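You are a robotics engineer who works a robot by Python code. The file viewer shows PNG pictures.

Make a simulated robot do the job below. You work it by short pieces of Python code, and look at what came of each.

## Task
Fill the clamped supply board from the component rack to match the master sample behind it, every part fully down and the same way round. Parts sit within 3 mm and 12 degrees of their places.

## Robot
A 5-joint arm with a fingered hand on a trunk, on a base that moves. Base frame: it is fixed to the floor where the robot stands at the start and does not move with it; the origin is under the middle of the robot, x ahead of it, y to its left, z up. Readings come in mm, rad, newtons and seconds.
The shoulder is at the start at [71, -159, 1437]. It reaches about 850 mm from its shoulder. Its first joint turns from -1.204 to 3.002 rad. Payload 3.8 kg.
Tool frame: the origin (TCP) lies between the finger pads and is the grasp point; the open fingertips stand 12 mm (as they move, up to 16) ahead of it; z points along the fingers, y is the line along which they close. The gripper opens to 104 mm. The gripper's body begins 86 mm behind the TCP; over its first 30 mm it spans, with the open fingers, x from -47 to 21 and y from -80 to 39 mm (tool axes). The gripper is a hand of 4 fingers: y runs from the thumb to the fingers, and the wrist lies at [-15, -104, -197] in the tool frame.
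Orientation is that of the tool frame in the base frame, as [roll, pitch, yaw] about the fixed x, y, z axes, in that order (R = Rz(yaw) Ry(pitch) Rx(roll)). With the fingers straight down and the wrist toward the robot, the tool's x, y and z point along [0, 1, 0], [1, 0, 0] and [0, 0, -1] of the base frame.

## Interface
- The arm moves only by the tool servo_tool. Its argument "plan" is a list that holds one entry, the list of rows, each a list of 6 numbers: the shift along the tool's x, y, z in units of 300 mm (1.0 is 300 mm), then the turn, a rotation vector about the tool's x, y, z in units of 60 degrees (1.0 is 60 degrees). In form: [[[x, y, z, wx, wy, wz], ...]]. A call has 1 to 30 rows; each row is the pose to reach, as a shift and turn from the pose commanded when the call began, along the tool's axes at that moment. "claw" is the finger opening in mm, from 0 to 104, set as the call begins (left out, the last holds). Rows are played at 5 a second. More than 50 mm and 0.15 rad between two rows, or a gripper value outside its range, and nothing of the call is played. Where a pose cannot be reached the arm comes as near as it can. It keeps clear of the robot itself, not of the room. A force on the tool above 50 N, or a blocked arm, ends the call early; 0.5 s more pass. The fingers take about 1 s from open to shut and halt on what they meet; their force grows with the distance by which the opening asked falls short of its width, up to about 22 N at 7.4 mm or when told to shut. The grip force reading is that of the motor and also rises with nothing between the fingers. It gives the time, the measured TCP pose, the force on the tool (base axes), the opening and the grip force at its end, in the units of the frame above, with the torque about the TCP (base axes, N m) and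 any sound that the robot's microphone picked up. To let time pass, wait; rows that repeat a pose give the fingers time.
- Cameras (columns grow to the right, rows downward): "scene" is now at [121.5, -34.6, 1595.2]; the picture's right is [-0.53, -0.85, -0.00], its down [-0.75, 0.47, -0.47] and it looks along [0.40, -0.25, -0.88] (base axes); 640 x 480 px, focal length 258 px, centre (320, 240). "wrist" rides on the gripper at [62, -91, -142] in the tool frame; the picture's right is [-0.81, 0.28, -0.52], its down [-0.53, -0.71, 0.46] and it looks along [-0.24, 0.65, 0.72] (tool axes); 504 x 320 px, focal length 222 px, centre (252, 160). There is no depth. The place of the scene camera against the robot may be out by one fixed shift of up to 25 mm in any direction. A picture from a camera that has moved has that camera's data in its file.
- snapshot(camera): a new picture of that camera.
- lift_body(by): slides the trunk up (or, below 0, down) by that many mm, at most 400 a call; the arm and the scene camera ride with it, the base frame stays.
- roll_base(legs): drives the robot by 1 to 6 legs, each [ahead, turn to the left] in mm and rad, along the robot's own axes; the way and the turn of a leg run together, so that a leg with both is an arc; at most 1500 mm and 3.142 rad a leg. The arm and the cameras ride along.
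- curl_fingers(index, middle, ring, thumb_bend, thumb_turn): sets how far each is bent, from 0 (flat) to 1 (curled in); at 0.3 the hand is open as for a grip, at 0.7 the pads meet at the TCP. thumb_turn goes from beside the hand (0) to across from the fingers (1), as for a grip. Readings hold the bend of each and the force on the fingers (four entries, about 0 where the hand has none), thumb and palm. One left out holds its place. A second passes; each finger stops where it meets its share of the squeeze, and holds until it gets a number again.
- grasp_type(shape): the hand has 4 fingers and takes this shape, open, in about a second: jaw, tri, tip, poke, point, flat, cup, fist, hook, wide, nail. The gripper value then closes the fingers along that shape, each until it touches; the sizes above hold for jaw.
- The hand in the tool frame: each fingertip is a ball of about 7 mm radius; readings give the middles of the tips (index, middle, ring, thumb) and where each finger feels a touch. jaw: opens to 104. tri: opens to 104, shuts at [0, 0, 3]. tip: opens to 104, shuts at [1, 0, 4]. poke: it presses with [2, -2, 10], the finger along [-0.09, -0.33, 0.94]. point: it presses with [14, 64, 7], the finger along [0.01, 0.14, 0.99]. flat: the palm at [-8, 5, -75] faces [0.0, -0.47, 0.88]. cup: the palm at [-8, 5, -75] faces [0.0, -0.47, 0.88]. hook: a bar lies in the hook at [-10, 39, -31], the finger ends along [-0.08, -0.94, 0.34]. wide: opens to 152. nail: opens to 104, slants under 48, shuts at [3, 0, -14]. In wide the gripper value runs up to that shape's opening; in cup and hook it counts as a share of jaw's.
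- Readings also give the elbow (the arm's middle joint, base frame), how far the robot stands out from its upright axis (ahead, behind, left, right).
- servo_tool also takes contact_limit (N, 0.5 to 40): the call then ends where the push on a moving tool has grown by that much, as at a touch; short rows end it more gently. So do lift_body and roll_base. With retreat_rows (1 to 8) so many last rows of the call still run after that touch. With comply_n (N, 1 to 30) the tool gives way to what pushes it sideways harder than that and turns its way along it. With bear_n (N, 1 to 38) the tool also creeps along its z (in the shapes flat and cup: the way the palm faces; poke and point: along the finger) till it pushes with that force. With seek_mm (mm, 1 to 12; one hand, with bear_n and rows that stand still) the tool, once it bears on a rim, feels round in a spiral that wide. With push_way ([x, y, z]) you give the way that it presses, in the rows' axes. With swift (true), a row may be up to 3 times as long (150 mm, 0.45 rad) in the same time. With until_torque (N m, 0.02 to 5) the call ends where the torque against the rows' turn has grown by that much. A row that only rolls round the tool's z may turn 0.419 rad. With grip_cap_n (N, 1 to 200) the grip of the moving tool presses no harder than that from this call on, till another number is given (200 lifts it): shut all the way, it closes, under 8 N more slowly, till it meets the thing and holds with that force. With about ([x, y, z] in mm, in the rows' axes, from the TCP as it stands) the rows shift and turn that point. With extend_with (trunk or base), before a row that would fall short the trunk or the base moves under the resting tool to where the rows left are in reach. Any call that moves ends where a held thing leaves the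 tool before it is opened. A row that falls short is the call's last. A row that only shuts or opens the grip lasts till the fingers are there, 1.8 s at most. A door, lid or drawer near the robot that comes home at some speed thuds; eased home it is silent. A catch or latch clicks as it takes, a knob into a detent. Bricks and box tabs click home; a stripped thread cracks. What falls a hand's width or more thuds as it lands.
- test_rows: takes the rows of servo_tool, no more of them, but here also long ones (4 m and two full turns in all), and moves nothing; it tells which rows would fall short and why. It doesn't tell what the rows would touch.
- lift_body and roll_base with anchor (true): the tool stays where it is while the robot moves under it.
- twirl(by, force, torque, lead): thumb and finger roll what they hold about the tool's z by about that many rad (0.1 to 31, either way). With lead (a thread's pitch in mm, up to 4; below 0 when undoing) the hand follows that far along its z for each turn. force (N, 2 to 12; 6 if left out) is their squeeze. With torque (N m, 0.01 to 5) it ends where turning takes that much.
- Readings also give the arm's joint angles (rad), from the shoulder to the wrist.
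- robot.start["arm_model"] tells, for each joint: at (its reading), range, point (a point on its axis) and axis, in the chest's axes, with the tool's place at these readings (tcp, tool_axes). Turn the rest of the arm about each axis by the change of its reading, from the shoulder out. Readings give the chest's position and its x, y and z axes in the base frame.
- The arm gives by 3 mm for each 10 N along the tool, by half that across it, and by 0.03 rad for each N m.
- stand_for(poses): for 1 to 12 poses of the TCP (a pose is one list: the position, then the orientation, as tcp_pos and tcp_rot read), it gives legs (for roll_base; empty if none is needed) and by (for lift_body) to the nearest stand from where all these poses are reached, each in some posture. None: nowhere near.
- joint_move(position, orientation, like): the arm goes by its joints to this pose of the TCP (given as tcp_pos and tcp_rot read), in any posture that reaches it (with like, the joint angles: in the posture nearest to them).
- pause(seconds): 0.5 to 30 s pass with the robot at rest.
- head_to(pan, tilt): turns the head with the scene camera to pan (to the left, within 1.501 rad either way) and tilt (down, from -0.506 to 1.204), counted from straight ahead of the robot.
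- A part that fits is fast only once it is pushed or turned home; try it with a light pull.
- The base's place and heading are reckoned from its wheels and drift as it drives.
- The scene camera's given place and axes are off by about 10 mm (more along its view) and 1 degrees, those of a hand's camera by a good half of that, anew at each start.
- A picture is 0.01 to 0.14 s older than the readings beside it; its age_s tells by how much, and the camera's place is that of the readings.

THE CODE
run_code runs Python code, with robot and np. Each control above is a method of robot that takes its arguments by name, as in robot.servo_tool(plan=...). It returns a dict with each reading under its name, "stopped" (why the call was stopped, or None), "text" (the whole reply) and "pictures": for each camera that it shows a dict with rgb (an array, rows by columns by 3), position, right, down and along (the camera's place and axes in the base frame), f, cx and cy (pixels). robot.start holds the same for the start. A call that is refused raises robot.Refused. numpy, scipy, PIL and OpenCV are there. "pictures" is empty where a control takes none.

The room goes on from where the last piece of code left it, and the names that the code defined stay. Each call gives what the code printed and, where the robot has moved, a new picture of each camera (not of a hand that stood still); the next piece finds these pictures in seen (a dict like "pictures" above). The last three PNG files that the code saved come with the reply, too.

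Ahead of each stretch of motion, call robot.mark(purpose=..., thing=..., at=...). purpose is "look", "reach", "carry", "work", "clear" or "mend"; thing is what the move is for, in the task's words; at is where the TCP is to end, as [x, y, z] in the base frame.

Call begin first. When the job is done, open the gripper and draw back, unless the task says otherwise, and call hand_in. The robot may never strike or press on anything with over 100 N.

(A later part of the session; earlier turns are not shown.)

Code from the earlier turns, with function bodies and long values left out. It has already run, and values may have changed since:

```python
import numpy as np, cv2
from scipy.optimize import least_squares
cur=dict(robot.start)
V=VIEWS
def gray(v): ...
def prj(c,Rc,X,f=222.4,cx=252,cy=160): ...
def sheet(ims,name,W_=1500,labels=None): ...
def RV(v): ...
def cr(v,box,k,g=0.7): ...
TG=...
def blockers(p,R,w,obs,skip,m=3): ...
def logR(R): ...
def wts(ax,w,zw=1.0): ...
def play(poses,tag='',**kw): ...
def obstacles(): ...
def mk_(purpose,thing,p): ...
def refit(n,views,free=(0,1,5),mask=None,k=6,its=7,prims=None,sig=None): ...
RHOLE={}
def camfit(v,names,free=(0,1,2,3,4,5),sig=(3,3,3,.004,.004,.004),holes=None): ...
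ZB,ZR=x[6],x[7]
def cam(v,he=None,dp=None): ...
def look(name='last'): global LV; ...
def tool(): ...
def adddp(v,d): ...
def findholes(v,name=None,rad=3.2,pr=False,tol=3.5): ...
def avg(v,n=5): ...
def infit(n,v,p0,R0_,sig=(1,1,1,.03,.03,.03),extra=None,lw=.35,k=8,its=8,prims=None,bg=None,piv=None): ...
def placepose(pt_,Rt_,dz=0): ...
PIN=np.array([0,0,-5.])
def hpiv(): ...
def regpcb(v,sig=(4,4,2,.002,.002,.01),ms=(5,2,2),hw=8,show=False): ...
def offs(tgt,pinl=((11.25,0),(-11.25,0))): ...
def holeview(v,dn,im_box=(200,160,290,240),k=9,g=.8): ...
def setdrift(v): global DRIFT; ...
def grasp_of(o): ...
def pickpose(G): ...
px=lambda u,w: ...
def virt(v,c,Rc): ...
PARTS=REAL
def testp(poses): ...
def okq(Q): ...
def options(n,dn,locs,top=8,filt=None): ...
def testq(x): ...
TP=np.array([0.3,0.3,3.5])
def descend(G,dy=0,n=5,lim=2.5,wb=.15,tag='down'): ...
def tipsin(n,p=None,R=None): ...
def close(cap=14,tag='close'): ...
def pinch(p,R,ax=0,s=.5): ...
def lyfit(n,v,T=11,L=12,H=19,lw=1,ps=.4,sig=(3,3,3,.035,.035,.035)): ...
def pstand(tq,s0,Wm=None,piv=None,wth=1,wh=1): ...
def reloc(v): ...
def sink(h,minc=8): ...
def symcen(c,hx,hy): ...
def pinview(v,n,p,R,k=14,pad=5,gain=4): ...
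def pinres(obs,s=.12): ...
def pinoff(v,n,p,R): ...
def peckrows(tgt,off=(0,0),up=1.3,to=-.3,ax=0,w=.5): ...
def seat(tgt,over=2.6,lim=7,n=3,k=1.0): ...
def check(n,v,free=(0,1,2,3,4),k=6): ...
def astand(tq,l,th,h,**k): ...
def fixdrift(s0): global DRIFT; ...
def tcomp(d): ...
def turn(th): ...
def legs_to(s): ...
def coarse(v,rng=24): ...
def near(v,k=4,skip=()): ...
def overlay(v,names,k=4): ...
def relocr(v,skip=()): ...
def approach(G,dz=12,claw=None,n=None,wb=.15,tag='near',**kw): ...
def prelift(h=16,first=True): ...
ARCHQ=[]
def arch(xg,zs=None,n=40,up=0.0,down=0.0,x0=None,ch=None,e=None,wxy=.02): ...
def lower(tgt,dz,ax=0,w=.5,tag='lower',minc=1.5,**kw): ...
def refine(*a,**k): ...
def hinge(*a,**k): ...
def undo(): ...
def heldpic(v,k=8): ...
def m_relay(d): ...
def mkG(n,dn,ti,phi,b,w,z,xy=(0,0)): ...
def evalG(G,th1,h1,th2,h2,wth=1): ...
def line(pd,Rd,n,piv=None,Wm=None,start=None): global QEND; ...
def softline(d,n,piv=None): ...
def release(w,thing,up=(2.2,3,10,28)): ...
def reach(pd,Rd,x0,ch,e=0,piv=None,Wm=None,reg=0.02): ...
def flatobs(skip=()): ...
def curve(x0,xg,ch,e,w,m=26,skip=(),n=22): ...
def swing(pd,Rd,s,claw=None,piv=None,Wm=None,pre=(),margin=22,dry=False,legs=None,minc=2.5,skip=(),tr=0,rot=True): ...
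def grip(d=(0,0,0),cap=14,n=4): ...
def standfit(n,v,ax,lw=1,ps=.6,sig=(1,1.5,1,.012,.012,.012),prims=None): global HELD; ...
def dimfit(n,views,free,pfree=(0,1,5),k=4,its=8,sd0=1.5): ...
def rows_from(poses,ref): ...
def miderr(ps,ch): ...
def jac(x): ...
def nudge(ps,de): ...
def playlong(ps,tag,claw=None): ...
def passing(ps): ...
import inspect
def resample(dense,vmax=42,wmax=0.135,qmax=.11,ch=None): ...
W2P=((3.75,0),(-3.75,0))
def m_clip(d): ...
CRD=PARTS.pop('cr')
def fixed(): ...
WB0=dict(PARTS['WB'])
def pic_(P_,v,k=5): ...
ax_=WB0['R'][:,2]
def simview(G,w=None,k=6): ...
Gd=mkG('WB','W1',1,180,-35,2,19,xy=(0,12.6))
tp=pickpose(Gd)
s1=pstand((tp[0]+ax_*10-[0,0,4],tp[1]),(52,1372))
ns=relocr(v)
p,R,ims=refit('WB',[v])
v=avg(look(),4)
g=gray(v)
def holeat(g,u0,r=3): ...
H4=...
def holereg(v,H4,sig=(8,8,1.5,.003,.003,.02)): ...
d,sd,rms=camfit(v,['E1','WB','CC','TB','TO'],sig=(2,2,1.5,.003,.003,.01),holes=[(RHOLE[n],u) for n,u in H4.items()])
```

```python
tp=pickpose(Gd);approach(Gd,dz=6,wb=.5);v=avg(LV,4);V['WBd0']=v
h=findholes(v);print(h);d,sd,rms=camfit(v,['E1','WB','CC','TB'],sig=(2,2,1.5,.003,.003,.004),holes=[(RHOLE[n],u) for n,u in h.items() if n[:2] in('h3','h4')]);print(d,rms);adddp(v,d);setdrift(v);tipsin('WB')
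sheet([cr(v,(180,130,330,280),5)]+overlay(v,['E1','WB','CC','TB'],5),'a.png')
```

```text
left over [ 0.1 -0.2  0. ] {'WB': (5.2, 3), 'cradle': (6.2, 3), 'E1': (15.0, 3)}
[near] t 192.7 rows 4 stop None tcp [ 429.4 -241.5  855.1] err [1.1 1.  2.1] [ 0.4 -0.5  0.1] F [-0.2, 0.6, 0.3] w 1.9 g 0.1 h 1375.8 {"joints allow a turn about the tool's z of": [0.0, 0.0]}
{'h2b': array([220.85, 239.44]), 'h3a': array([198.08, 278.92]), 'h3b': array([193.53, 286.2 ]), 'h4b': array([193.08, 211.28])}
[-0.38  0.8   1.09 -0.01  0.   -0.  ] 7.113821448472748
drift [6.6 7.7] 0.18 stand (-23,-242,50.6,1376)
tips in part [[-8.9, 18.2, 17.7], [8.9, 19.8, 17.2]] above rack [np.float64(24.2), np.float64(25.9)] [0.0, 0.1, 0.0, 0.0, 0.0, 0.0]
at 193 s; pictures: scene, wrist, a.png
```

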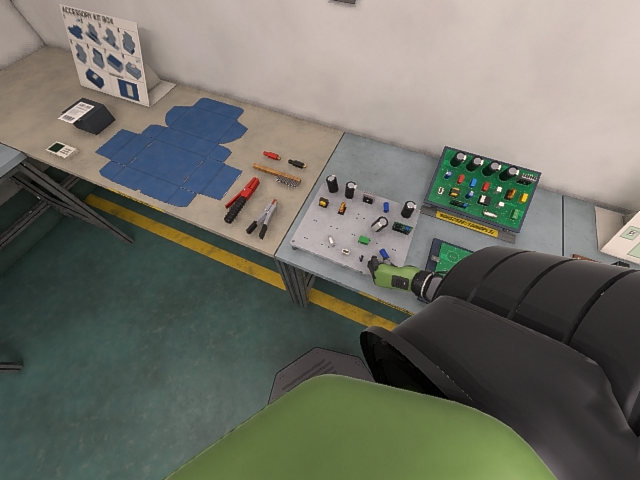

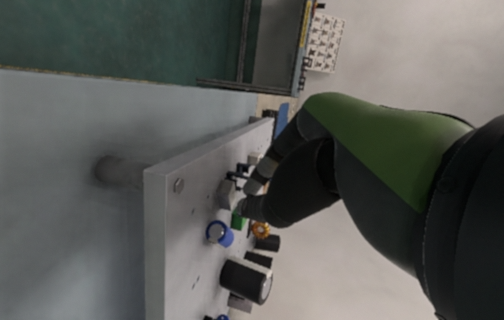

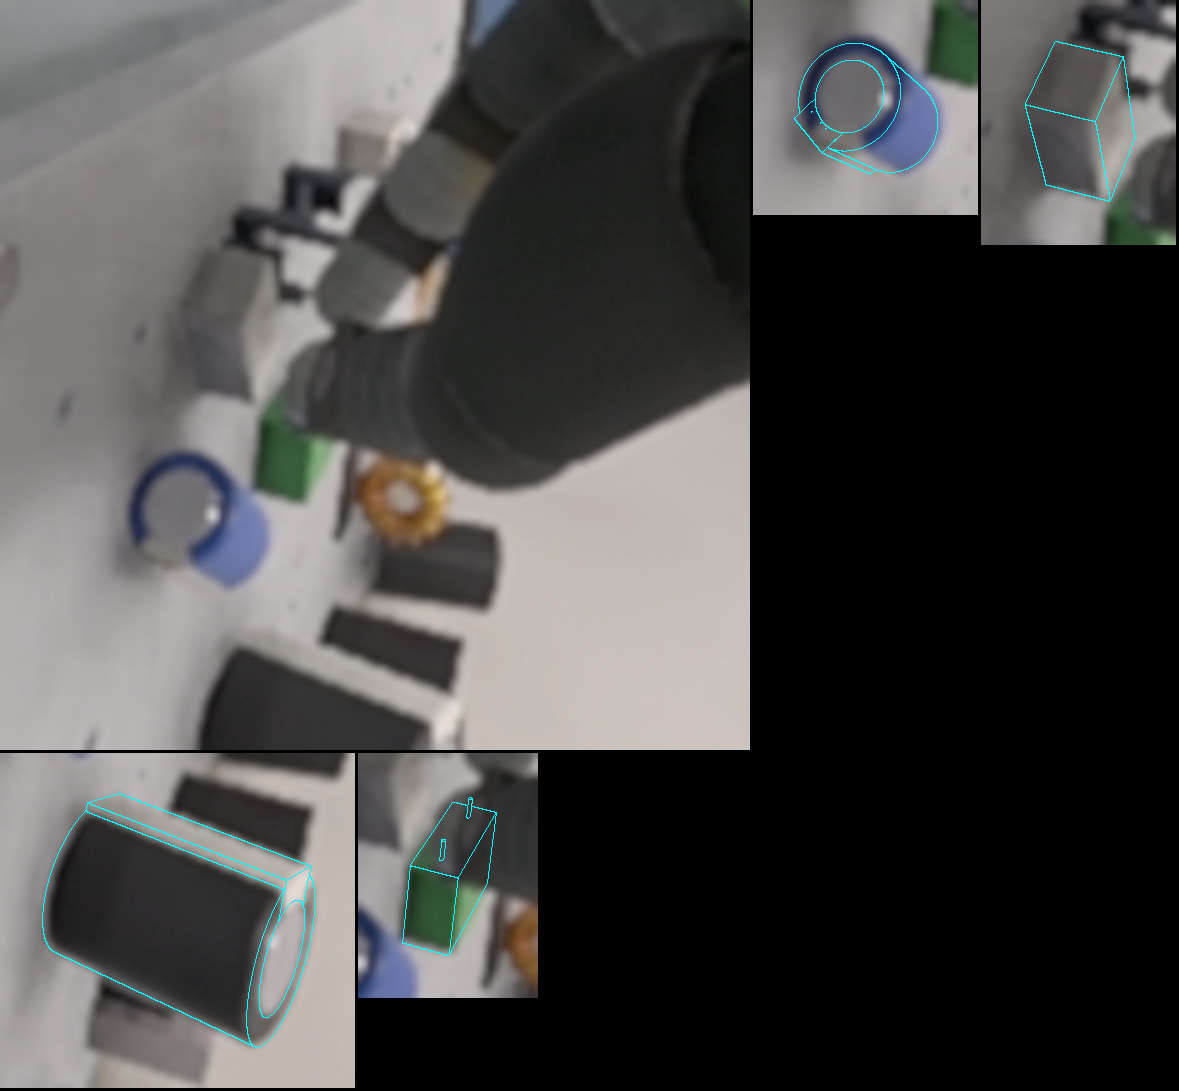

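```python
ps=line(tp[0]-[0,0,2],tp[1],[.4,.65,.85,1],Wm=wts(tp[1][:,1],.3));r=play(ps,'touch',contact_limit=2);v=avg(LV,3);tipsin('WB')
sheet([cr(v,(200,150,290,240),8)]+overlay(v,['WB'],8),'a.png')
```

```text
[touch] t 194.1 rows 4 stop stopped in row 4: the force on the tool changed by as much as was asked; the commanded pose now lies on the row's line, as far along as the tool got tcp [ 428.2 -242.2  847.8] err [-0.   0.3  2.9] [0.4 0.5 0. ] F [0.2, -0.5, 0.8] w 2.4 g 0.1 h 1375.7 {"joints allow a turn about the tool's z of": [0.0, 0.0], 'stopped in row 4': "the force on the tool changed by as much as was asked; the commanded pose now lies on the row's line, as far along as the tool got"}
tips in part [[-9.5, 12.1, 18.7], [9.1, 13.6, 18.7]] above rack [np.float64(18.1), np.float64(19.6)] [0.2, 0.1, 0.0, 0.1, 0.1, 0.0]
at 194 s; pictures: scene, wrist, a.png
```

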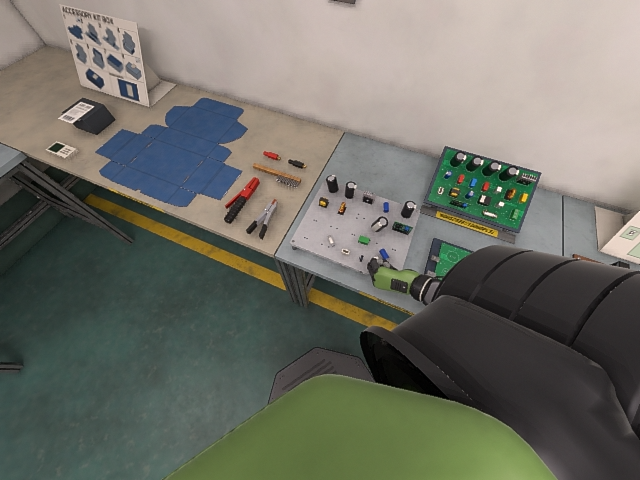

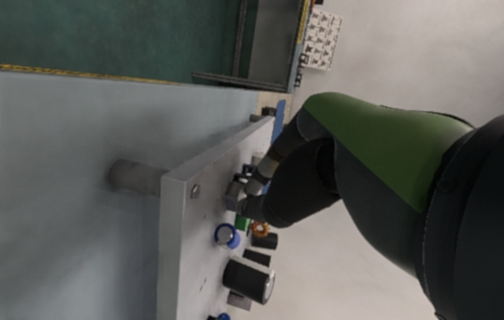

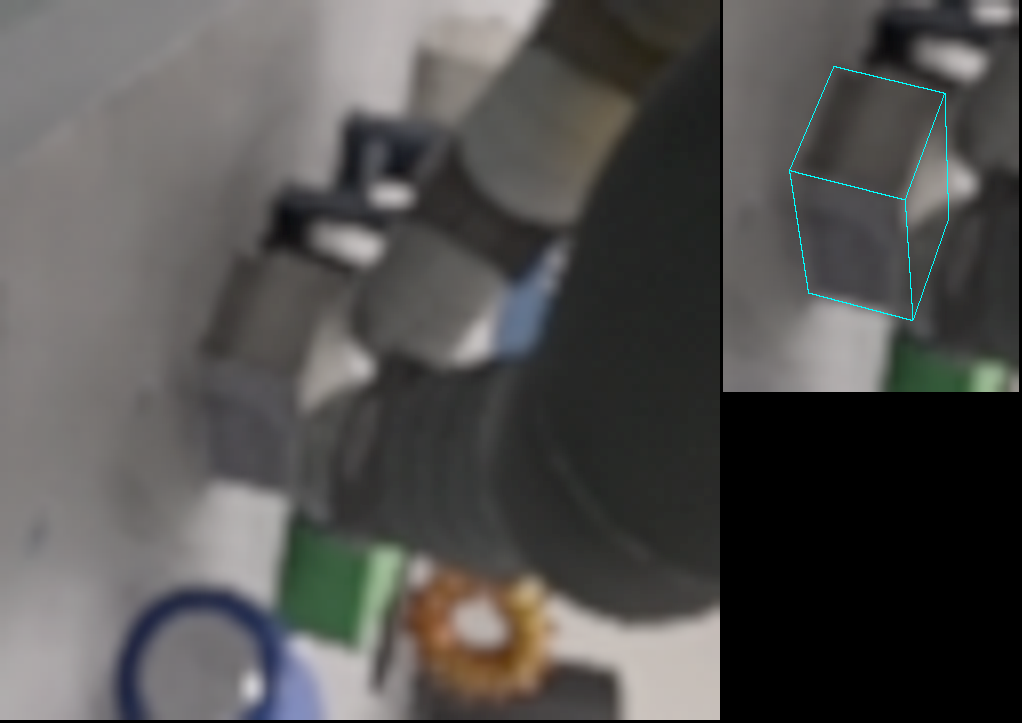

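```python
pt,Rt=tool();side=PARTS['WB']['R'][:,0];d_=ax_*17+side*1.5-[0,0,1.0];mk_('work','white capacitor',pt+d_)
ps=line(pt-[0,0,1.0],Rt,1,Wm=wts(Rt[:,1],.3));ps+=line(pt+d_,Rt,[.08,.25,.5,.75,.93,1],Wm=wts(Rt[:,1],.3),start=ps[-1]);print(testp(ps),side)
r=play(ps,'drag',bear_n=3,push_way=(Rt.T@[0,0,-1]).tolist());v=avg(LV,4);print(cur['finger forces'])
h=findholes(v);d,sd,rms=camfit(v,['E1','CC'],sig=(2,2,1.5,.003,.003,.004),holes=[(RHOLE[n],u) for n,u in h.items() if n[:2] in('h3',)]);print(d,rms);adddp(v,d);setdrift(v)
PARTS['WB']['p']=WB0['p']+d_*[1,1,0];p,R,ims=refit('WB',[v],k=8);sheet([cr(v,(200,150,290,240),8)]+ims,'a.png');tipsin('WB',p,R)
```

```text
None [ 0.44 -0.9   0.  ]
[drag] t 196.1 rows 7 stop None tcp [ 414.7 -248.7  846.9] err [1.  2.4 0. ] [ 0.   0.1 -0.2] F [-0.7, 0.0, 1.7] w 3.6 g 0.1 h 1375.6 {'touch': [[5.4, 6.7, 7.7], None, None, [5.3, -7.9, 7.4]], "joints allow a turn about the tool's z of": [0.0, 0.0]}
[0.7, 0.1, 0.0, 0.0, 0.5, 0.0]
[-0.32 -0.1   0.68 -0.02 -0.01  0.  ] 7.326393763786804
drift [4.9 7.4] 0.23 stand (-22,-241,50.6,1376)
WB refit [-2.05 -2.74  4.83] sd [0.33 0.39 0.82] rms 5.4
tips in part [[-13.5, 9.6, 13.2], [5.0, 11.4, 14.6]] above rack [np.float64(15.6), np.float64(17.5)] [0.7, 0.1, 0.0, 0.0, 0.5, 0.0]
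at 196 s; pictures: scene, wrist, a.png
```

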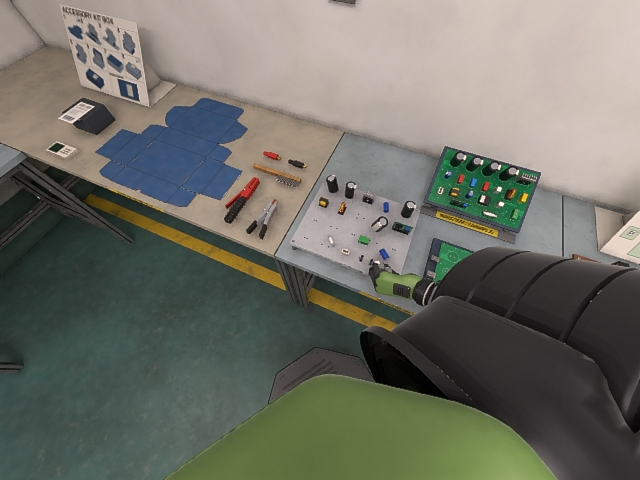

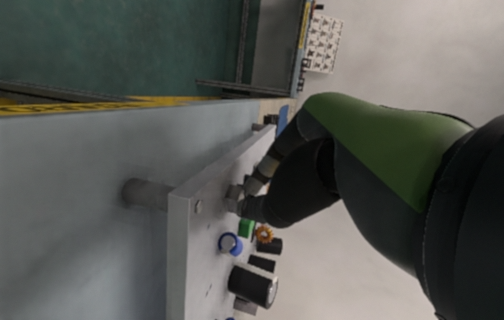

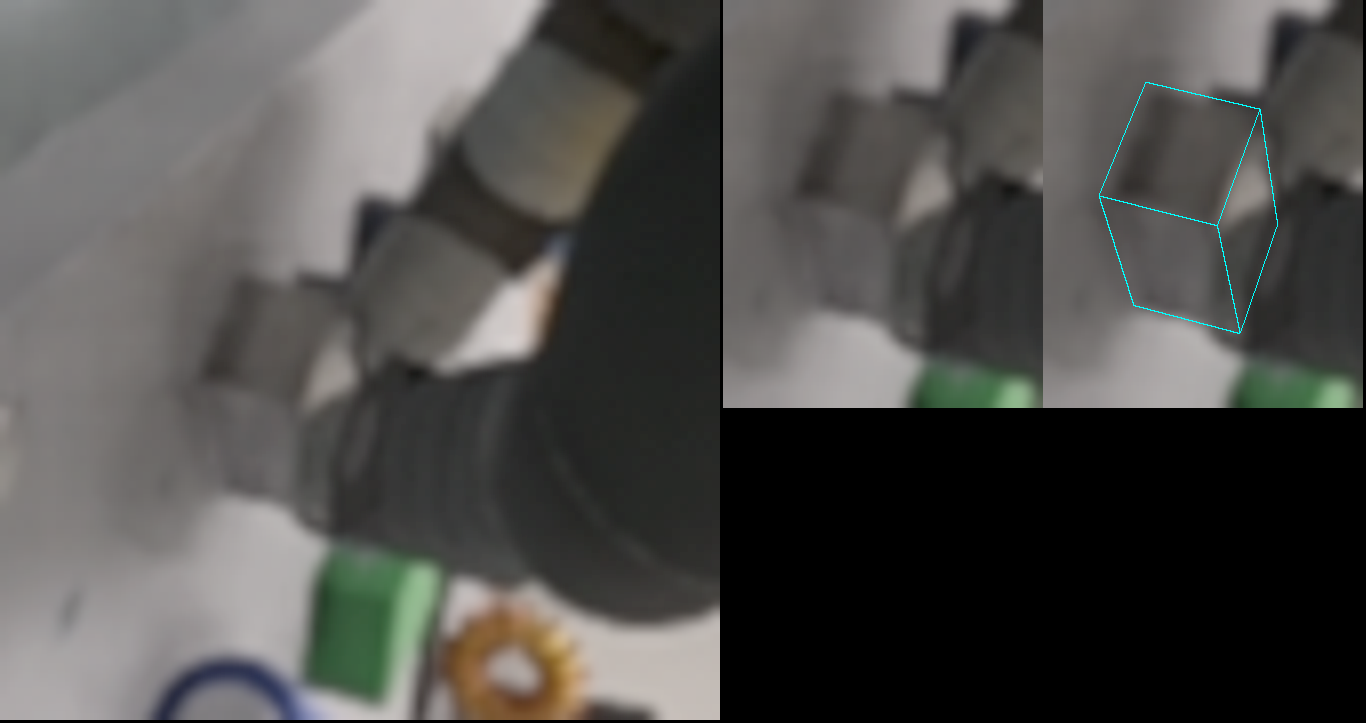

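```python
v=avg(look(),5);V['WBs']=v;pt,Rt=tool();tch=(np.array(cur['touch'][0])+cur['touch'][3])/2+[0,1.3,0];print((pt+Rt@tch)-[0,0,ZR],np.degrees(tp[1].T@logR(Rt@tp[1].T)))
d,sd,rms=camfit(v,['E1','CC','TO'],sig=(2,2,1.5,.0008,.0008,.001),holes=[(RHOLE[n],u) for n,u in findholes(v).items() if n[:2] in('h3',)]);print(d[:3],d[3:]*1e3,rms);adddp(v,d);setdrift(v);pt,Rt=tool();print((pt+Rt@tch)-[0,0,ZR])
P_=PARTS['WB'];P_['p']=pt+Rt@tch-P_['R']@[0,6.05,17]
def ex(p,R):
    t=R.T@(tch-p);up=Rt@R[:,1];return [t[0]/.4,(t[1]-6.05)/.5,up[0]/.008,up[1]/.008]
p,R,im=infit('WB',v,Rt.T@(P_['p']-pt),Rt.T@P_['R'],sig=(4,4,4,.08,.08,.08),extra=ex,lw=1);print(R.T@(tch-p),np.round(ex(p,R),1),(pt+Rt@p).round(1),(Rt@R)[:,2])
sheet([im]+overlay(v,['E1','CC','TB'],5),'a.png')
```

```text
[ 415.28 -247.28   12.49] [ 0.04 -0.94  0.74]
[ 2.58 -0.2  -0.13] [-4.47 -0.47  4.18] 7.626623644045928
drift [5.5 6.6] 0.46 stand (-21,-242,50.8,1376)
[ 417.23 -247.24   11.72]
WB infit [-1.84 -0.31  3.91 -2.27  0.41 -1.56] sd [0.21 0.29 0.46 0.79 0.42 0.6 ] rms 6.1
[-0.5   6.7  21.19] [-1.2  1.3  0.7  0.4] [ 435.9 -237.4  831. ] [-0.87 -0.49  0.01]
at 196 s; pictures: a.png
```

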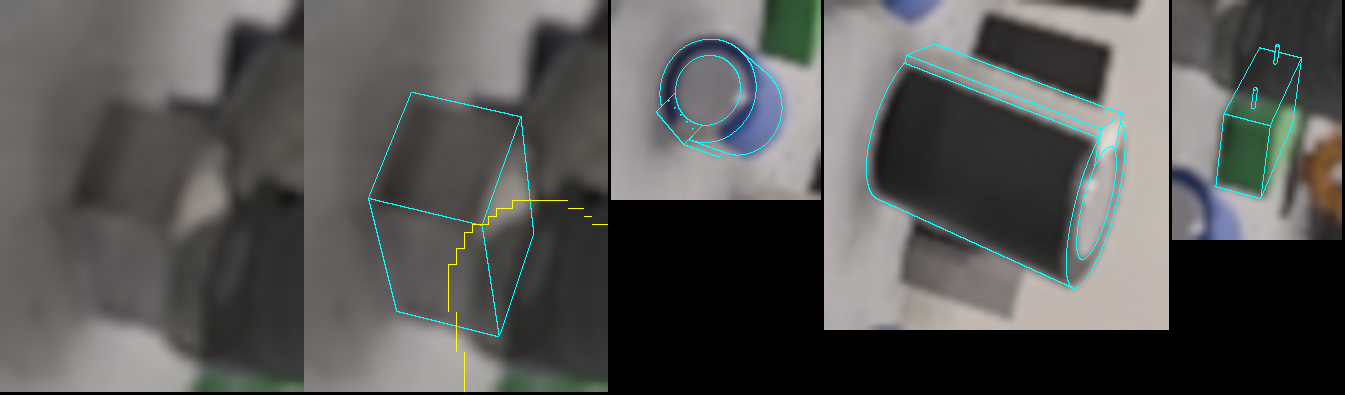

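```python
ax2=(Rt@R)[:,2]*[1,1,0];ax2/=np.linalg.norm(ax2);P_['R']=np.stack([np.cross([0,0,1],ax2),[0,0,1],ax2],1);P_['p']=np.r_[(pt+Rt@p)[:2],ZR+6.05]
G=mkG('WB','W1',1,180,-35,13,20,xy=(0,3.5));tp=pickpose(G);o=obstacles()
for w in (19,21,23):print(w,blockers(*tp,w,o,(),8))
ps=line(pt+[0,0,1.2],Rt,[1,1],Wm=wts(Rt[:,1],.3));ps+=line(*tp,[.1,.4,.7,.9,1],Wm=wts(Rt[:,1],.2),start=ps[-1]);print(np.degrees(tp[1].T@logR(ps[-1][1]@tp[1].T)),testp(ps))
```

```text
19 {'rack': 2, 'cradle': 6, 'WB': 2}
21 {'rack': 2, 'cradle': 6, 'WB': 3}
23 {'rack': 2, 'cradle': 6, 'WB': 4}
[  2.01 -10.24   0.27] None
at 196 s; pictures: scene, wrist
```

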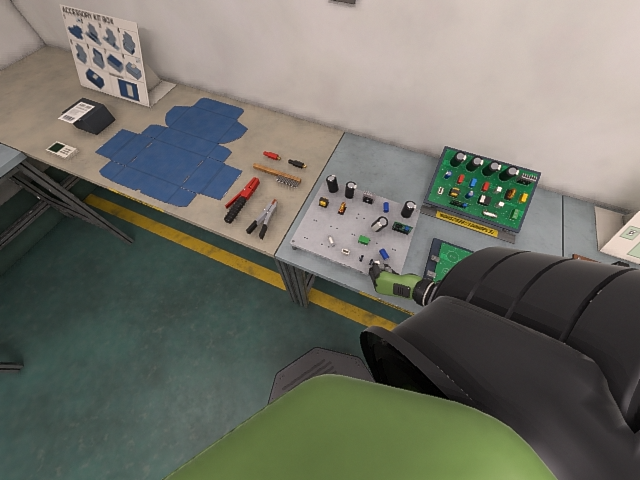

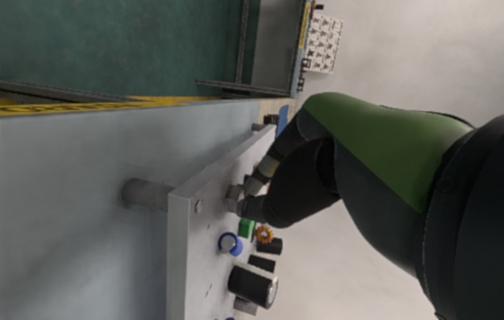

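```python
ps=line(pt+[0,0,1.2],Rt,[1,1],Wm=wts(Rt[:,1],.7));ps+=line(*tp,[.1,.4,.7,.9,1],Wm=wts(Rt[:,1],.7,.4),start=ps[-1]);print(np.degrees(tp[1].T@logR(ps[-1][1]@tp[1].T)),testp(ps))
mk_('reach','white capacitor',tp[0]);r=play(ps,'down',claw=22,contact_limit=2.5);tipsin('WB');v=avg(LV,4);V['WBd']=v
sheet([cr(v,(200,150,290,240),8)]+overlay(v,['WB'],8),'a.png')
```

```text
[ 4.29 -0.82  2.85] None
[down] t 198.5 rows 7 stop None tcp [ 415.3 -247.2  839.6] err [-0.8  1.3  1.8] [0.4 0.  0.3] F [0.7, 1.0, 0.2] w 22.3 g 0.0 h 1375.7 {"joints allow a turn about the tool's z of": [0.0, 0.0]}
tips in part [[-19.5, 5.1, 17.9], [16.6, 6.2, 21.8]] above rack [np.float64(11.1), np.float64(12.2)] [0.0, 0.0, 0.0, 0.0, 0.0, 0.1]
at 198 s; pictures: scene, wrist, a.png
```

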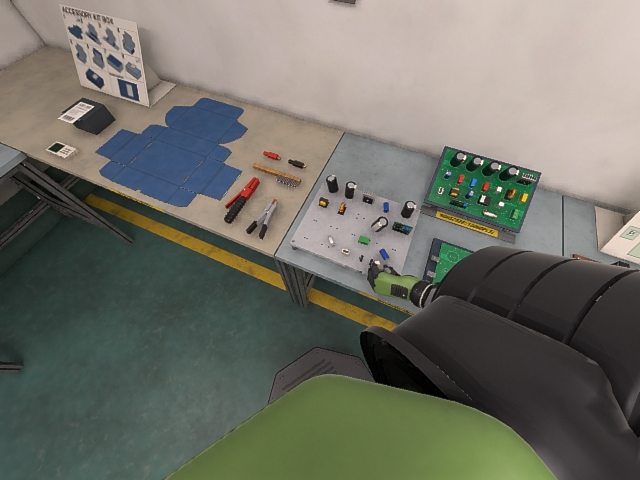

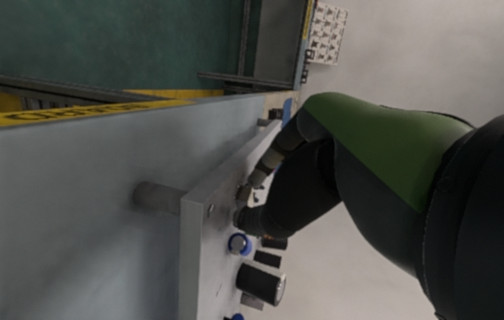

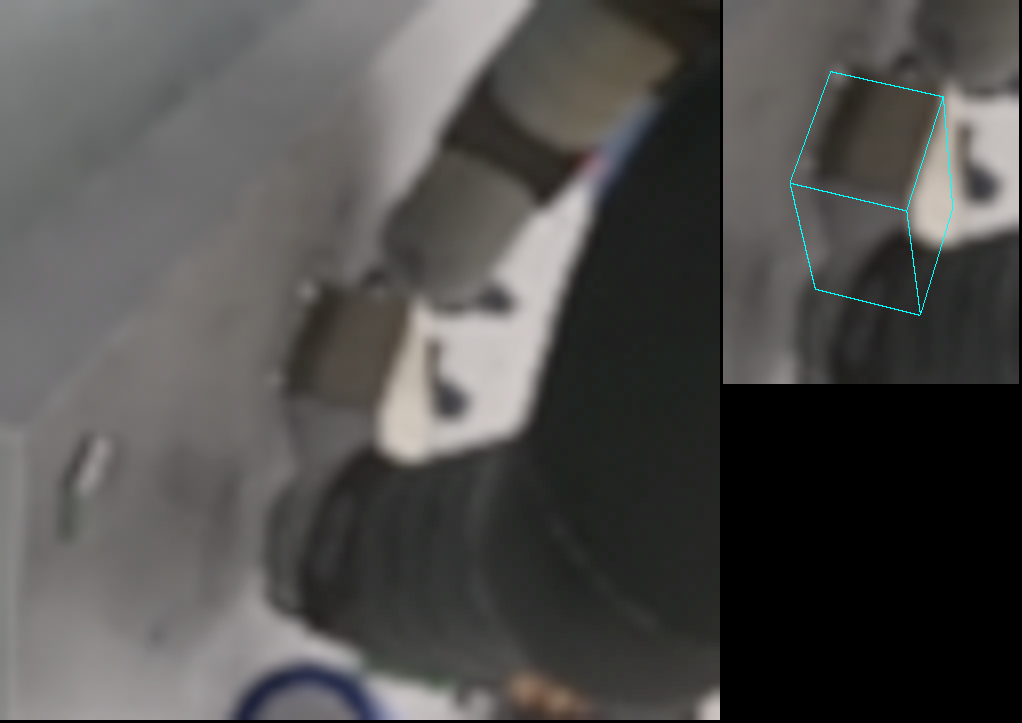

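```python
r=grip(d=P_['R'][:,0]*1.2+[0,0,-2.0],n=5);v=avg(LV,5);V['WBg']=v;print(cur['touch'])
p,R,im=lyfit('WB',v,T=12.1,L=6,H=24);sheet([cr(v,(200,150,290,240),8),im],'a.png');print(np.degrees(logR(G['Rg']@R)).round(1))
```

```text
[close] t 199.9 rows 5 stop None tcp [ 415.7 -249.3  837.3] err [-0.1 -1.1 -0.3] [-0.1  0.   0. ] F [0.2, 0.0, 0.0] w 10.5 g 14.0 h 1375.7 {'mean force': [-0.2, 0.02, 0.36], 'touch': [[-0.1, 8.4, 4.3], None, None, [0.7, -6.1, 1.4]], "joints allow a turn about the tool's z of": [0.0, 0.0]}
[12.7, 0.1, 0.1, 0.0, 12.7, 0.1] [[1.2, 11.7, 3.8], [0.9, -11.1, 2.1]]
[[-0.1, 8.4, 4.3], None, None, [0.7, -6.1, 1.4]]
WB infit [ 0.73  0.81 -1.4   0.15  1.02 -0.45] sd [0.27 0.35 0.55 1.49 0.71 1.26] rms 6.4
rack, pinch [-0.23 -0.15  0.23 -0.07]
tips in part [[-11.1, 2.0, 18.3], [11.5, 2.9, 21.6]] above rack [np.float64(8.1), np.float64(9.2)] [12.7, 0.1, 0.1, 0.0, 12.7, 0.1]
[-2.6  5.   0.5]
at 200 s; pictures: scene, wrist, a.png
```

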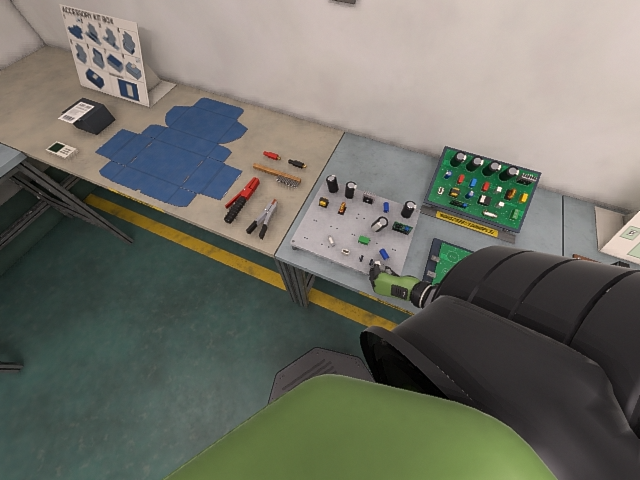

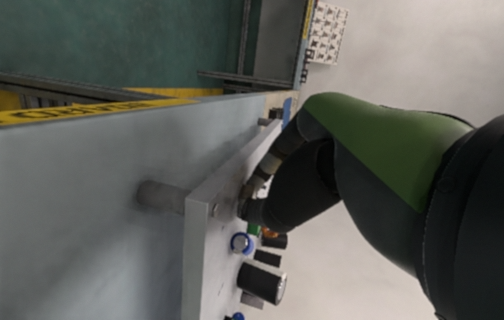

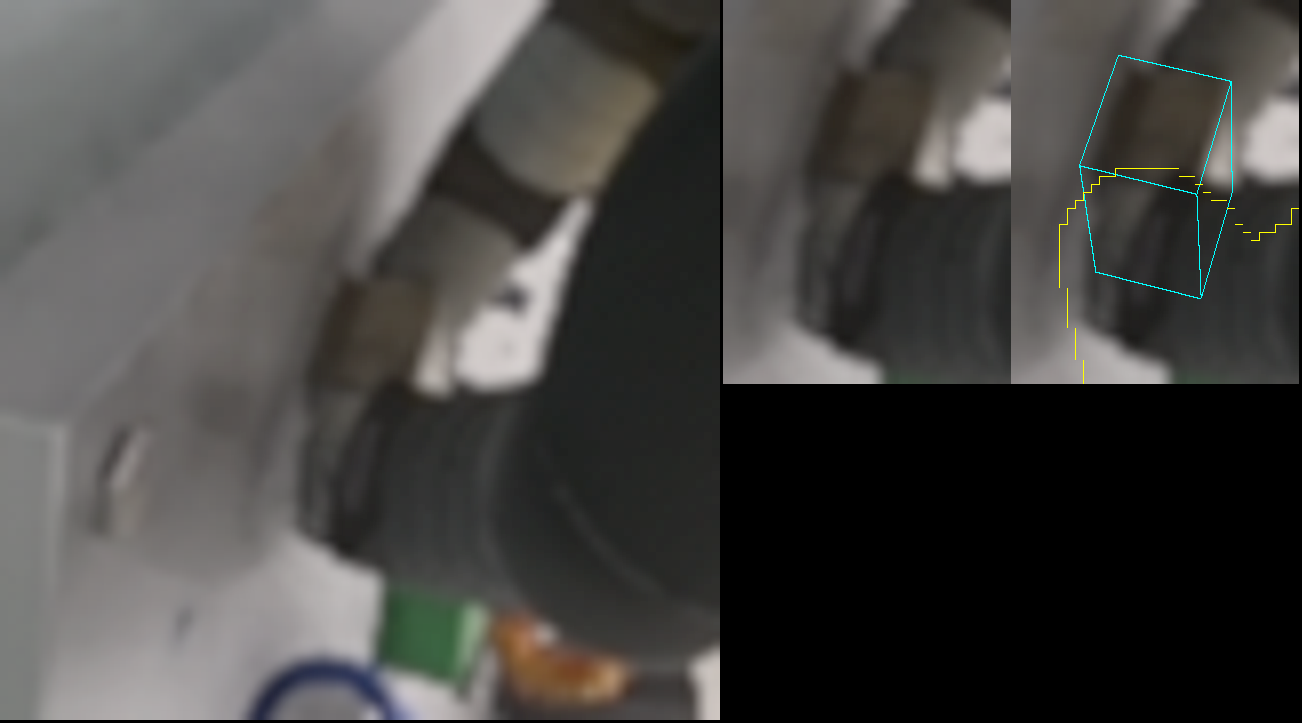

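```python
HELD=dict(n='WB',p=p,R=R);HWB0=dict(HELD);tgt=TG['W1'][1];tq=placepose(*tgt,3)
for h in (1376,1390):s2=pstand(tq,(41,h),piv=hpiv(),wh=100)
s2=pstand(tq,(41,1376),piv=hpiv(),wh=100)
th=placepose(*tgt,36);pre=prelift(20);swing(*th,s2,piv=hpiv(),pre=pre,dry=True);print(np.round(ARCHQ[::6],2),[round(float(jac(x)),3) for x in ARCHQ[::6]])
```

```text
stand (-23,-241,38.5,1376) [-0.76  0.95  0.84  0.64  1.91] [0. 0. 0.]
stand (-23,-241,42.5,1390) [-0.72  0.88  0.68  0.74  1.89] [-0. -0. -0.]
stand (-23,-241,38.5,1376) [-0.76  0.95  0.84  0.64  1.91] [0. 0. 0.]
swing raise 15 q [-0.88  1.09  0.87  0.78  2.06] sweep {'RB': (26.4, 28), 'FB': (32.3, 18), 'RL': (38.9, 39)} path {'cradle': (11.6, 0), 'rack': (22.1, 0), 'E1': (24.5, 0)} rows 22
[[-0.89  0.78  1.81  0.18 -0.53]
 [-0.95  0.93  1.77  0.36 -0.28]
 [-0.99  1.04  1.7   0.49 -0.02]
 [-1.    1.11  1.61  0.6   0.25]
 [-1.    1.16  1.51  0.67  0.51]
 [-0.99  1.18  1.4   0.72  0.78]
 [-0.97  1.17  1.29  0.74  1.04]
 [-0.95  1.16  1.18  0.76  1.31]
 [-0.92  1.13  1.07  0.76  1.58]
 [-0.9   1.1   0.96  0.77  1.84]] [0.123, 0.126, 0.13, 0.133, 0.136, 0.138, 0.138, 0.136, 0.133, 0.128]
at 200 s; pictures: none, as the robot has not moved
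```

```python
mk_('carry','white capacitor',placepose(*tgt)[0]);swing(*th,s2,piv=hpiv(),pre=pre)
v=avg(LV,6);reloc(v);V['WBp0']=v;offs(tgt,W2P);print(cur['finger forces'],cur['fingertips'],cur['touch'])
im0=heldpic(v,10);im=refine(v,s=1.2,sr=.06,use_pins=False,ps=.3);offs(tgt,W2P)
sheet([holeview(v,'W1',(190,150,300,260),6),im0,im],'a.png')
```

```text
swing raise 15 q [-0.88  1.09  0.87  0.78  2.06] sweep {'RB': (26.4, 28), 'FB': (32.3, 18), 'RL': (38.9, 39)} path {'cradle': (11.6, 0), 'rack': (22.1, 0), 'E1': (24.5, 0)} rows 22
nudged 0.016 [0 0 0 0 0 1 1]
[swing] t 205.4 rows 22 stop None tcp [ 541.3 -496.5  873.8] err [-0.   0.2  1.6] [-0.  -0.3 -0.3] F [0.5, 0.2, 0.1] w 10.4 g 13.8 h 1377.3 {'touch': [[0.7, 7.8, 4.2], None, None, [0.1, -6.3, 3.1]], "joints allow a turn about the tool's z of": [0.0, 0.0]}
turn -12.4 None stand (-22,-242,38.1,1377) wanted 38.5
regpcb [ 0.3  -0.91 -0.31] [-0.1 -0.2  4.6] n 255 res 0.06
drift [3.4 3. ] 0.53 stand (-23,-245,38.4,1377)
leads vs holes (part axes) [[1.42, 4.97, 46.3], [1.49, 4.37, 45.51]] tilt/yaw [-3.1 -6.2  4.4]
[12.5, 0.1, 0.0, 0.0, 12.8, 0.1] [[1.2, 11.7, 3.8], [-7.8, -2.0, -59.1], [-25.1, -3.3, -66.0], [0.3, -10.7, 2.9]] [[1.4, 7.8, 4.9], None, None, [0.3, -5.7, 3.2]]
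pins [] WB infit [-0.26 -0.09  0.63 -1.75 -0.81  0.28] sd [0.13 0.2  0.28 1.57 0.97 1.04] rms 6.1
leads vs holes (part axes) [[1.03, 5.13, 45.5], [1.07, 4.68, 44.87]] tilt/yaw [-2.2 -4.9  3.3]
at 207 s; pictures: scene, wrist, a.png
```

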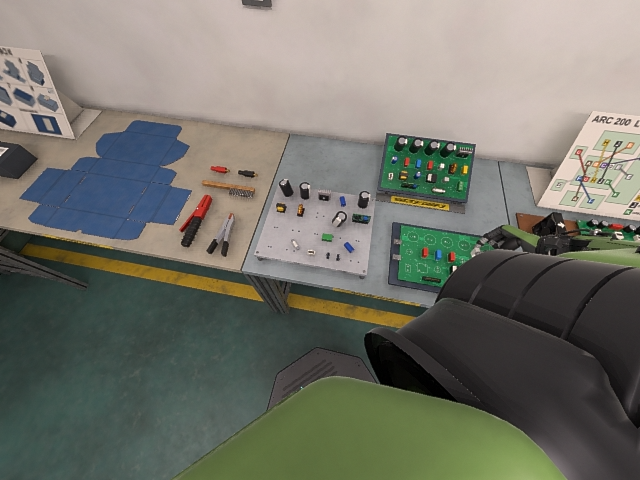

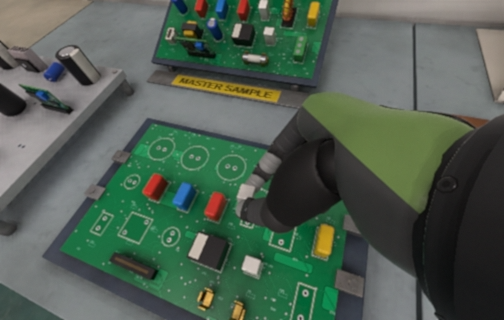

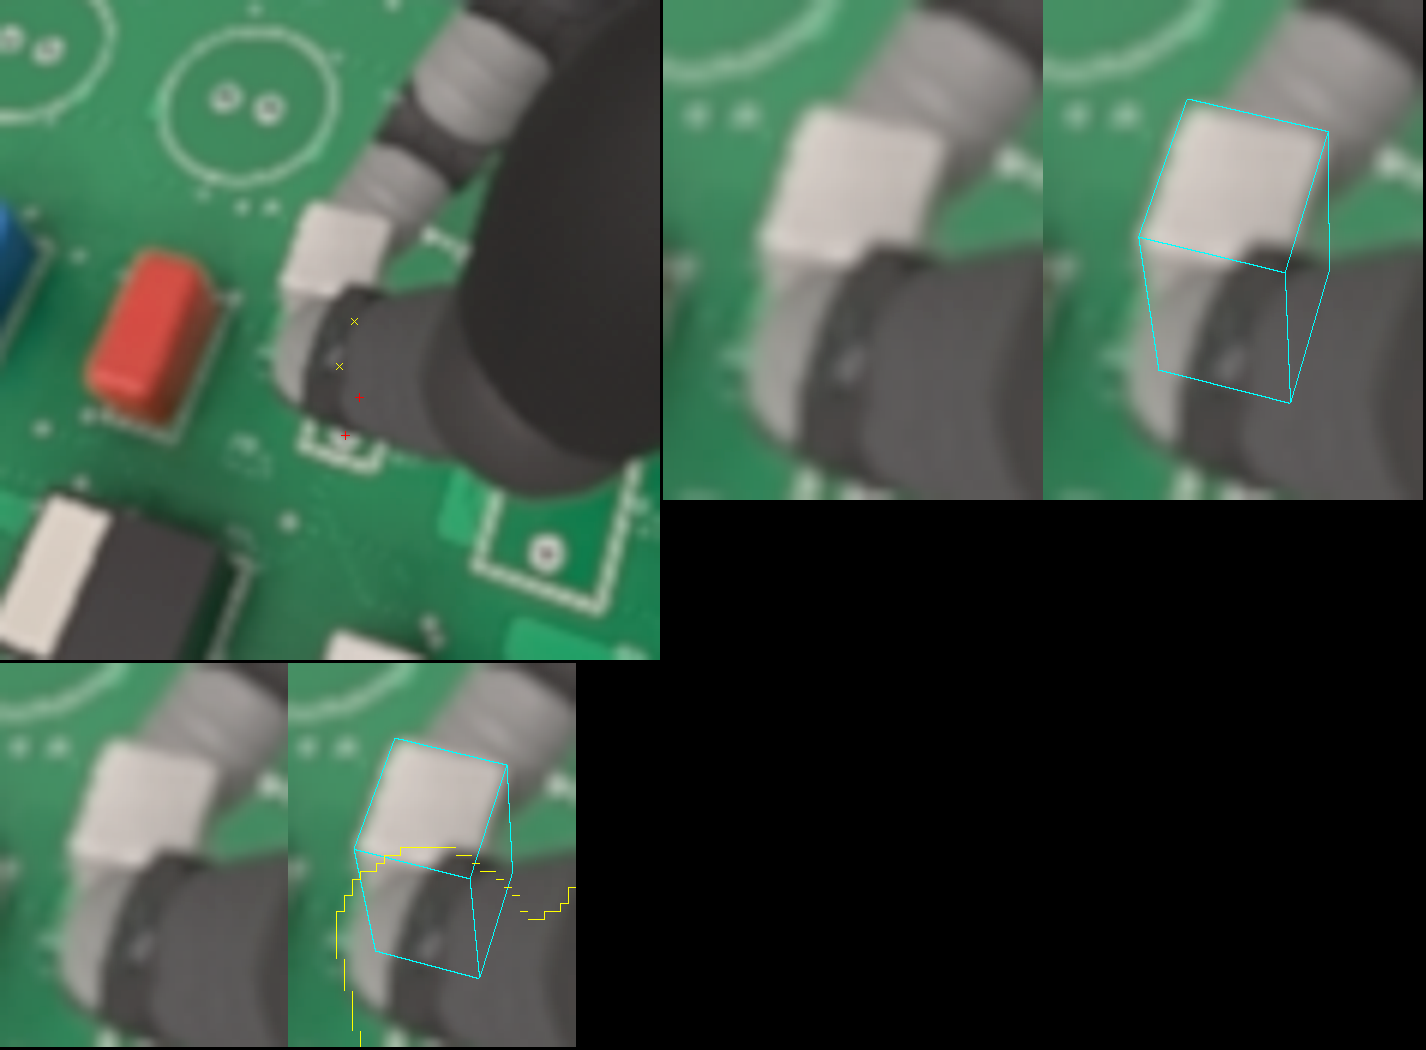

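```python
def tp_():return [(HELD['R'].T@(np.array(cur['fingertips'][i])+[0,1.3,0]-HELD['p'])).round(1) for i in(0,3)]
print(tp_());avg(v,12)
def enh(v,box,k,ch=None):
    x0,y0,x1,y1=box;a=v['rgb'][y0:y1,x0:x1].astype(np.float32);a=cv2.resize(a,None,fx=k,fy=k,interpolation=cv2.INTER_CUBIC);a=a+1.2*(a-cv2.GaussianBlur(a,(0,0),k*1.0))
    if ch is not None:a=np.dstack([a[...,ch]]*3)
    lo,hi=np.percentile(a,[1,99.5]);return np.clip((a-lo)/(hi-lo)*255,0,255).astype(np.uint8)
res=[]
for a in (-6,-3,0,3,6):
    HELD.update(HWB0);Q=RV(HWB0['R'][:,1]*np.radians(a));HELD.update(p=TP+Q@(HWB0['p']-TP),R=Q@HWB0['R'])
    p,R,im=infit('WB',v,HELD['p'],HELD['R'],sig=(2,2,2,.003,.02,.003),lw=1,extra=lambda p,R:pinch(p,R,0,.3));HELD.update(p=p,R=R);print(a,tp_(),(p+R@PIN).round(1));res.append(im[:,im.shape[1]//2:])
sheet([enh(v,(228,176,264,216),14),enh(v,(228,176,264,216),14,0)]+res+overlay(v,['WA'],10),'a.png')
```

```text
[array([-11.4,   1.9,  18.7]), array([10.9,  3.4, 21.4])]
WB infit [-0.16 -0.16  0.59 -0.03 -0.2   0.03] sd [0.12 0.18 0.28 0.17 0.77 0.17] rms 6.1
-6 [array([-11.4,   2.2,  20.2]), array([11. ,  3.2, 20.1])] [-10.6   1.1  26. ]
WB infit [-0.2  -0.13  0.72 -0.01  0.08  0.01] sd [0.12 0.18 0.28 0.17 0.8  0.17] rms 6.1
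-3 [array([-11.4,   2.2,  19.7]), array([11. ,  3.2, 20.7])] [-10.4   2.4  26.1]
WB infit [-0.3   0.07  0.96 -0.02  0.29  0.03] sd [0.12 0.22 0.33 0.17 0.8  0.17] rms 6.0
0 [array([-11.3,   2.3,  19.3]), array([11. ,  3.3, 21.5])] [-10.4   3.9  26.3]
WB infit [-0.23 -0.02  0.8  -0.06  0.82  0.07] sd [0.13 0.17 0.33 0.17 0.8  0.17] rms 6.0
3 [array([-11.3,   2.2,  18.4]), array([10.8,  3.3, 21.8])] [-10.   5.  26.]
WB infit [-0.37  0.4   1.16 -0.03  0.45  0.05] sd [0.11 0.17 0.27 0.17 0.8  0.17] rms 6.0
6 [array([-10.9,   2.3,  18.2]), array([11. ,  3.3, 22.8])] [-10.1   6.7  26.1]
at 207 s; pictures: a.png
```

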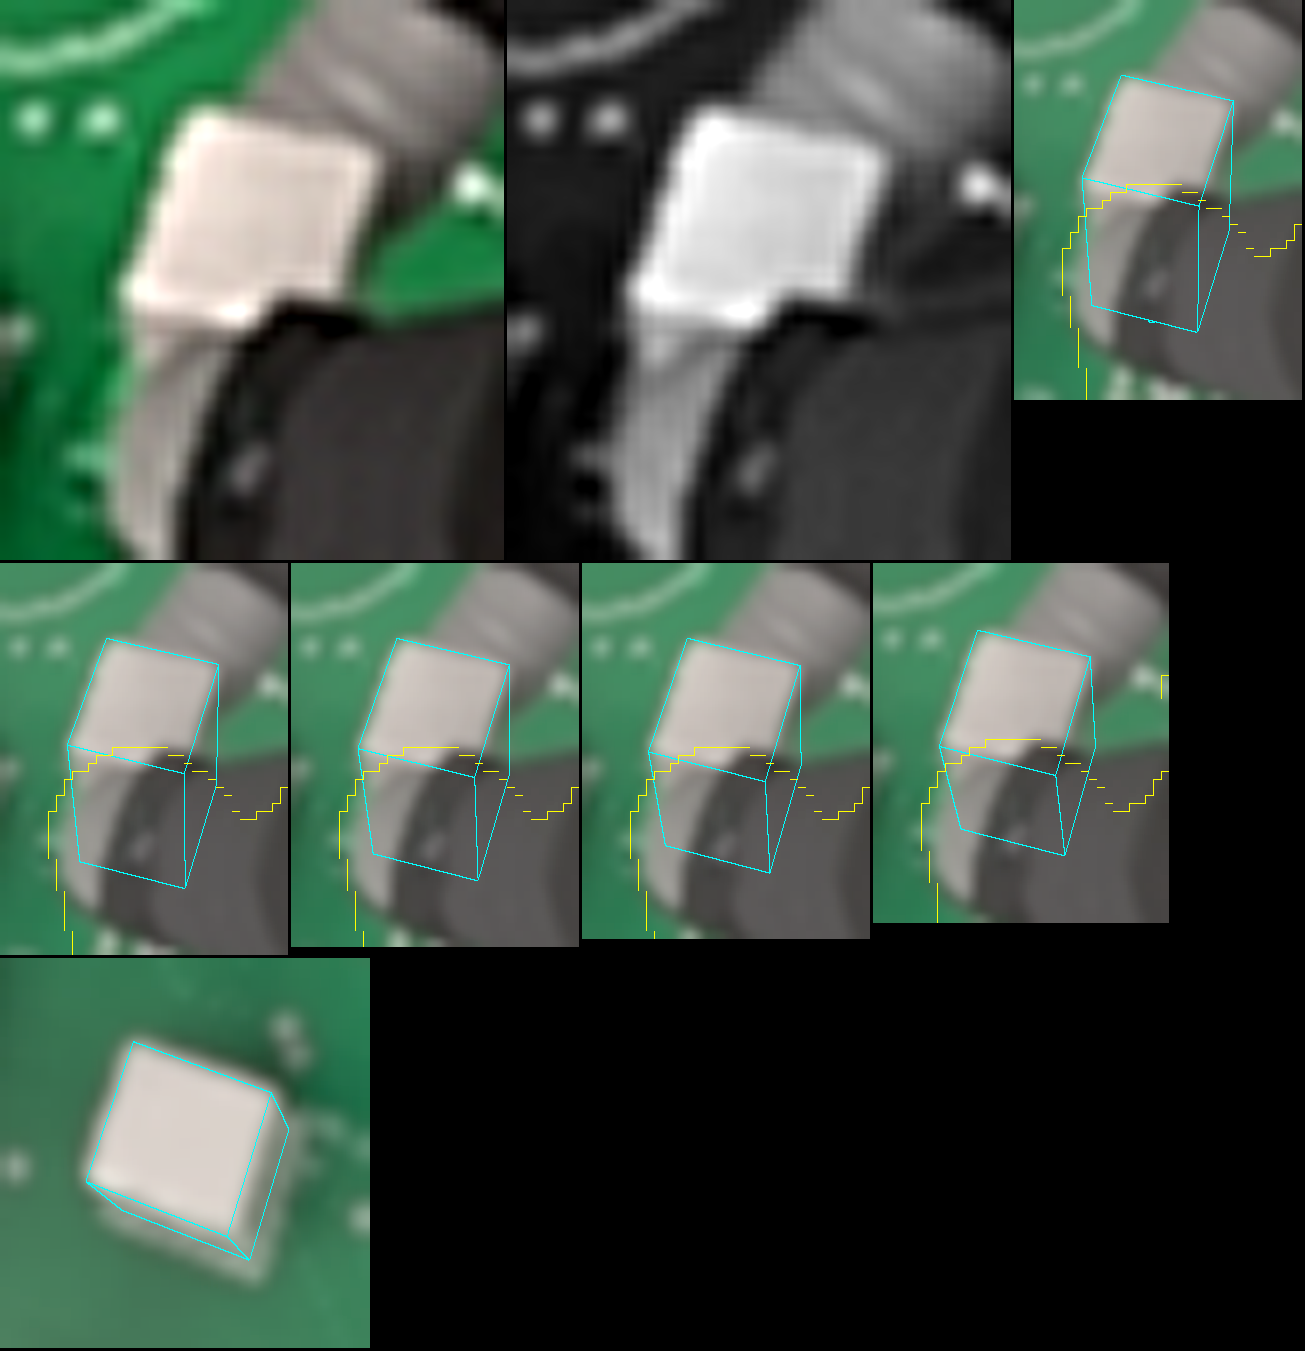

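```python
a=-3.5;Q=RV(HWB0['R'][:,1]*np.radians(a));HELD.update(p=TP+Q@(HWB0['p']-TP),R=Q@HWB0['R'])
p,R,im=infit('WB',v,HELD['p'],HELD['R'],sig=(2,2,2,.003,.02,.03),lw=1,extra=lambda p,R:pinch(p,R,0,.3));HELD.update(p=p,R=R);print(tp_())
r=lower(tgt,9.5);v=avg(LV,6);regpcb(v);setdrift(v);V['WBp']=v;offs(tgt,W2P);print(cur['fingertips'],cur['touch'])
sheet([holeview(v,'W1',(210,165,290,235),9),heldpic(v),enh(v,(228,176,264,216),14)],'a.png')
```

```text
WB infit [-0.25  0.02  0.96 -0.01  0.58 -0.23] sd [0.1  0.18 0.28 0.17 0.82 0.8 ] rms 6.1
[array([-11.3,   2.4,  20. ]), array([11.1,  3.3, 20.9])]
residual turn [-4.7 -1.3  0.6]
{'pcb': (4.4, 3), 'WA': (12.6, 3), 'table': (14.4, 3)}
[lower] t 208.6 rows 4 stop None tcp [ 471.2 -613.7  833.2] err [ 0.5 -1.2  1.2] [ 0.   0.2 -0.1] F [-0.2, 0.0, -1.0] w 10.4 g 13.4 h 1377.3 {'touch': [[0.9, 7.9, 4.0], None, None, [-0.3, -6.0, 3.5]], "joints allow a turn about the tool's z of": [0.0, 0.0]}
regpcb [-1.24  0.27 -0.73] [-0.1  0.  -0.1] n 375 res 0.08
drift [0.6 3.1] 0.55 stand (-27,-246,38.4,1377)
leads vs holes (part axes) [[0.8, 1.06, 5.11], [0.81, 0.98, 4.91]] tilt/yaw [-4.7 -1.6  0.6]
[[1.2, 11.7, 3.8], [-7.8, -2.0, -59.1], [-25.1, -3.3, -66.0], [0.3, -10.7, 2.9]] [[0.9, 7.9, 4.0], None, None, [-0.3, -6.0, 3.5]]
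at 209 s; pictures: scene, wrist, a.png
```

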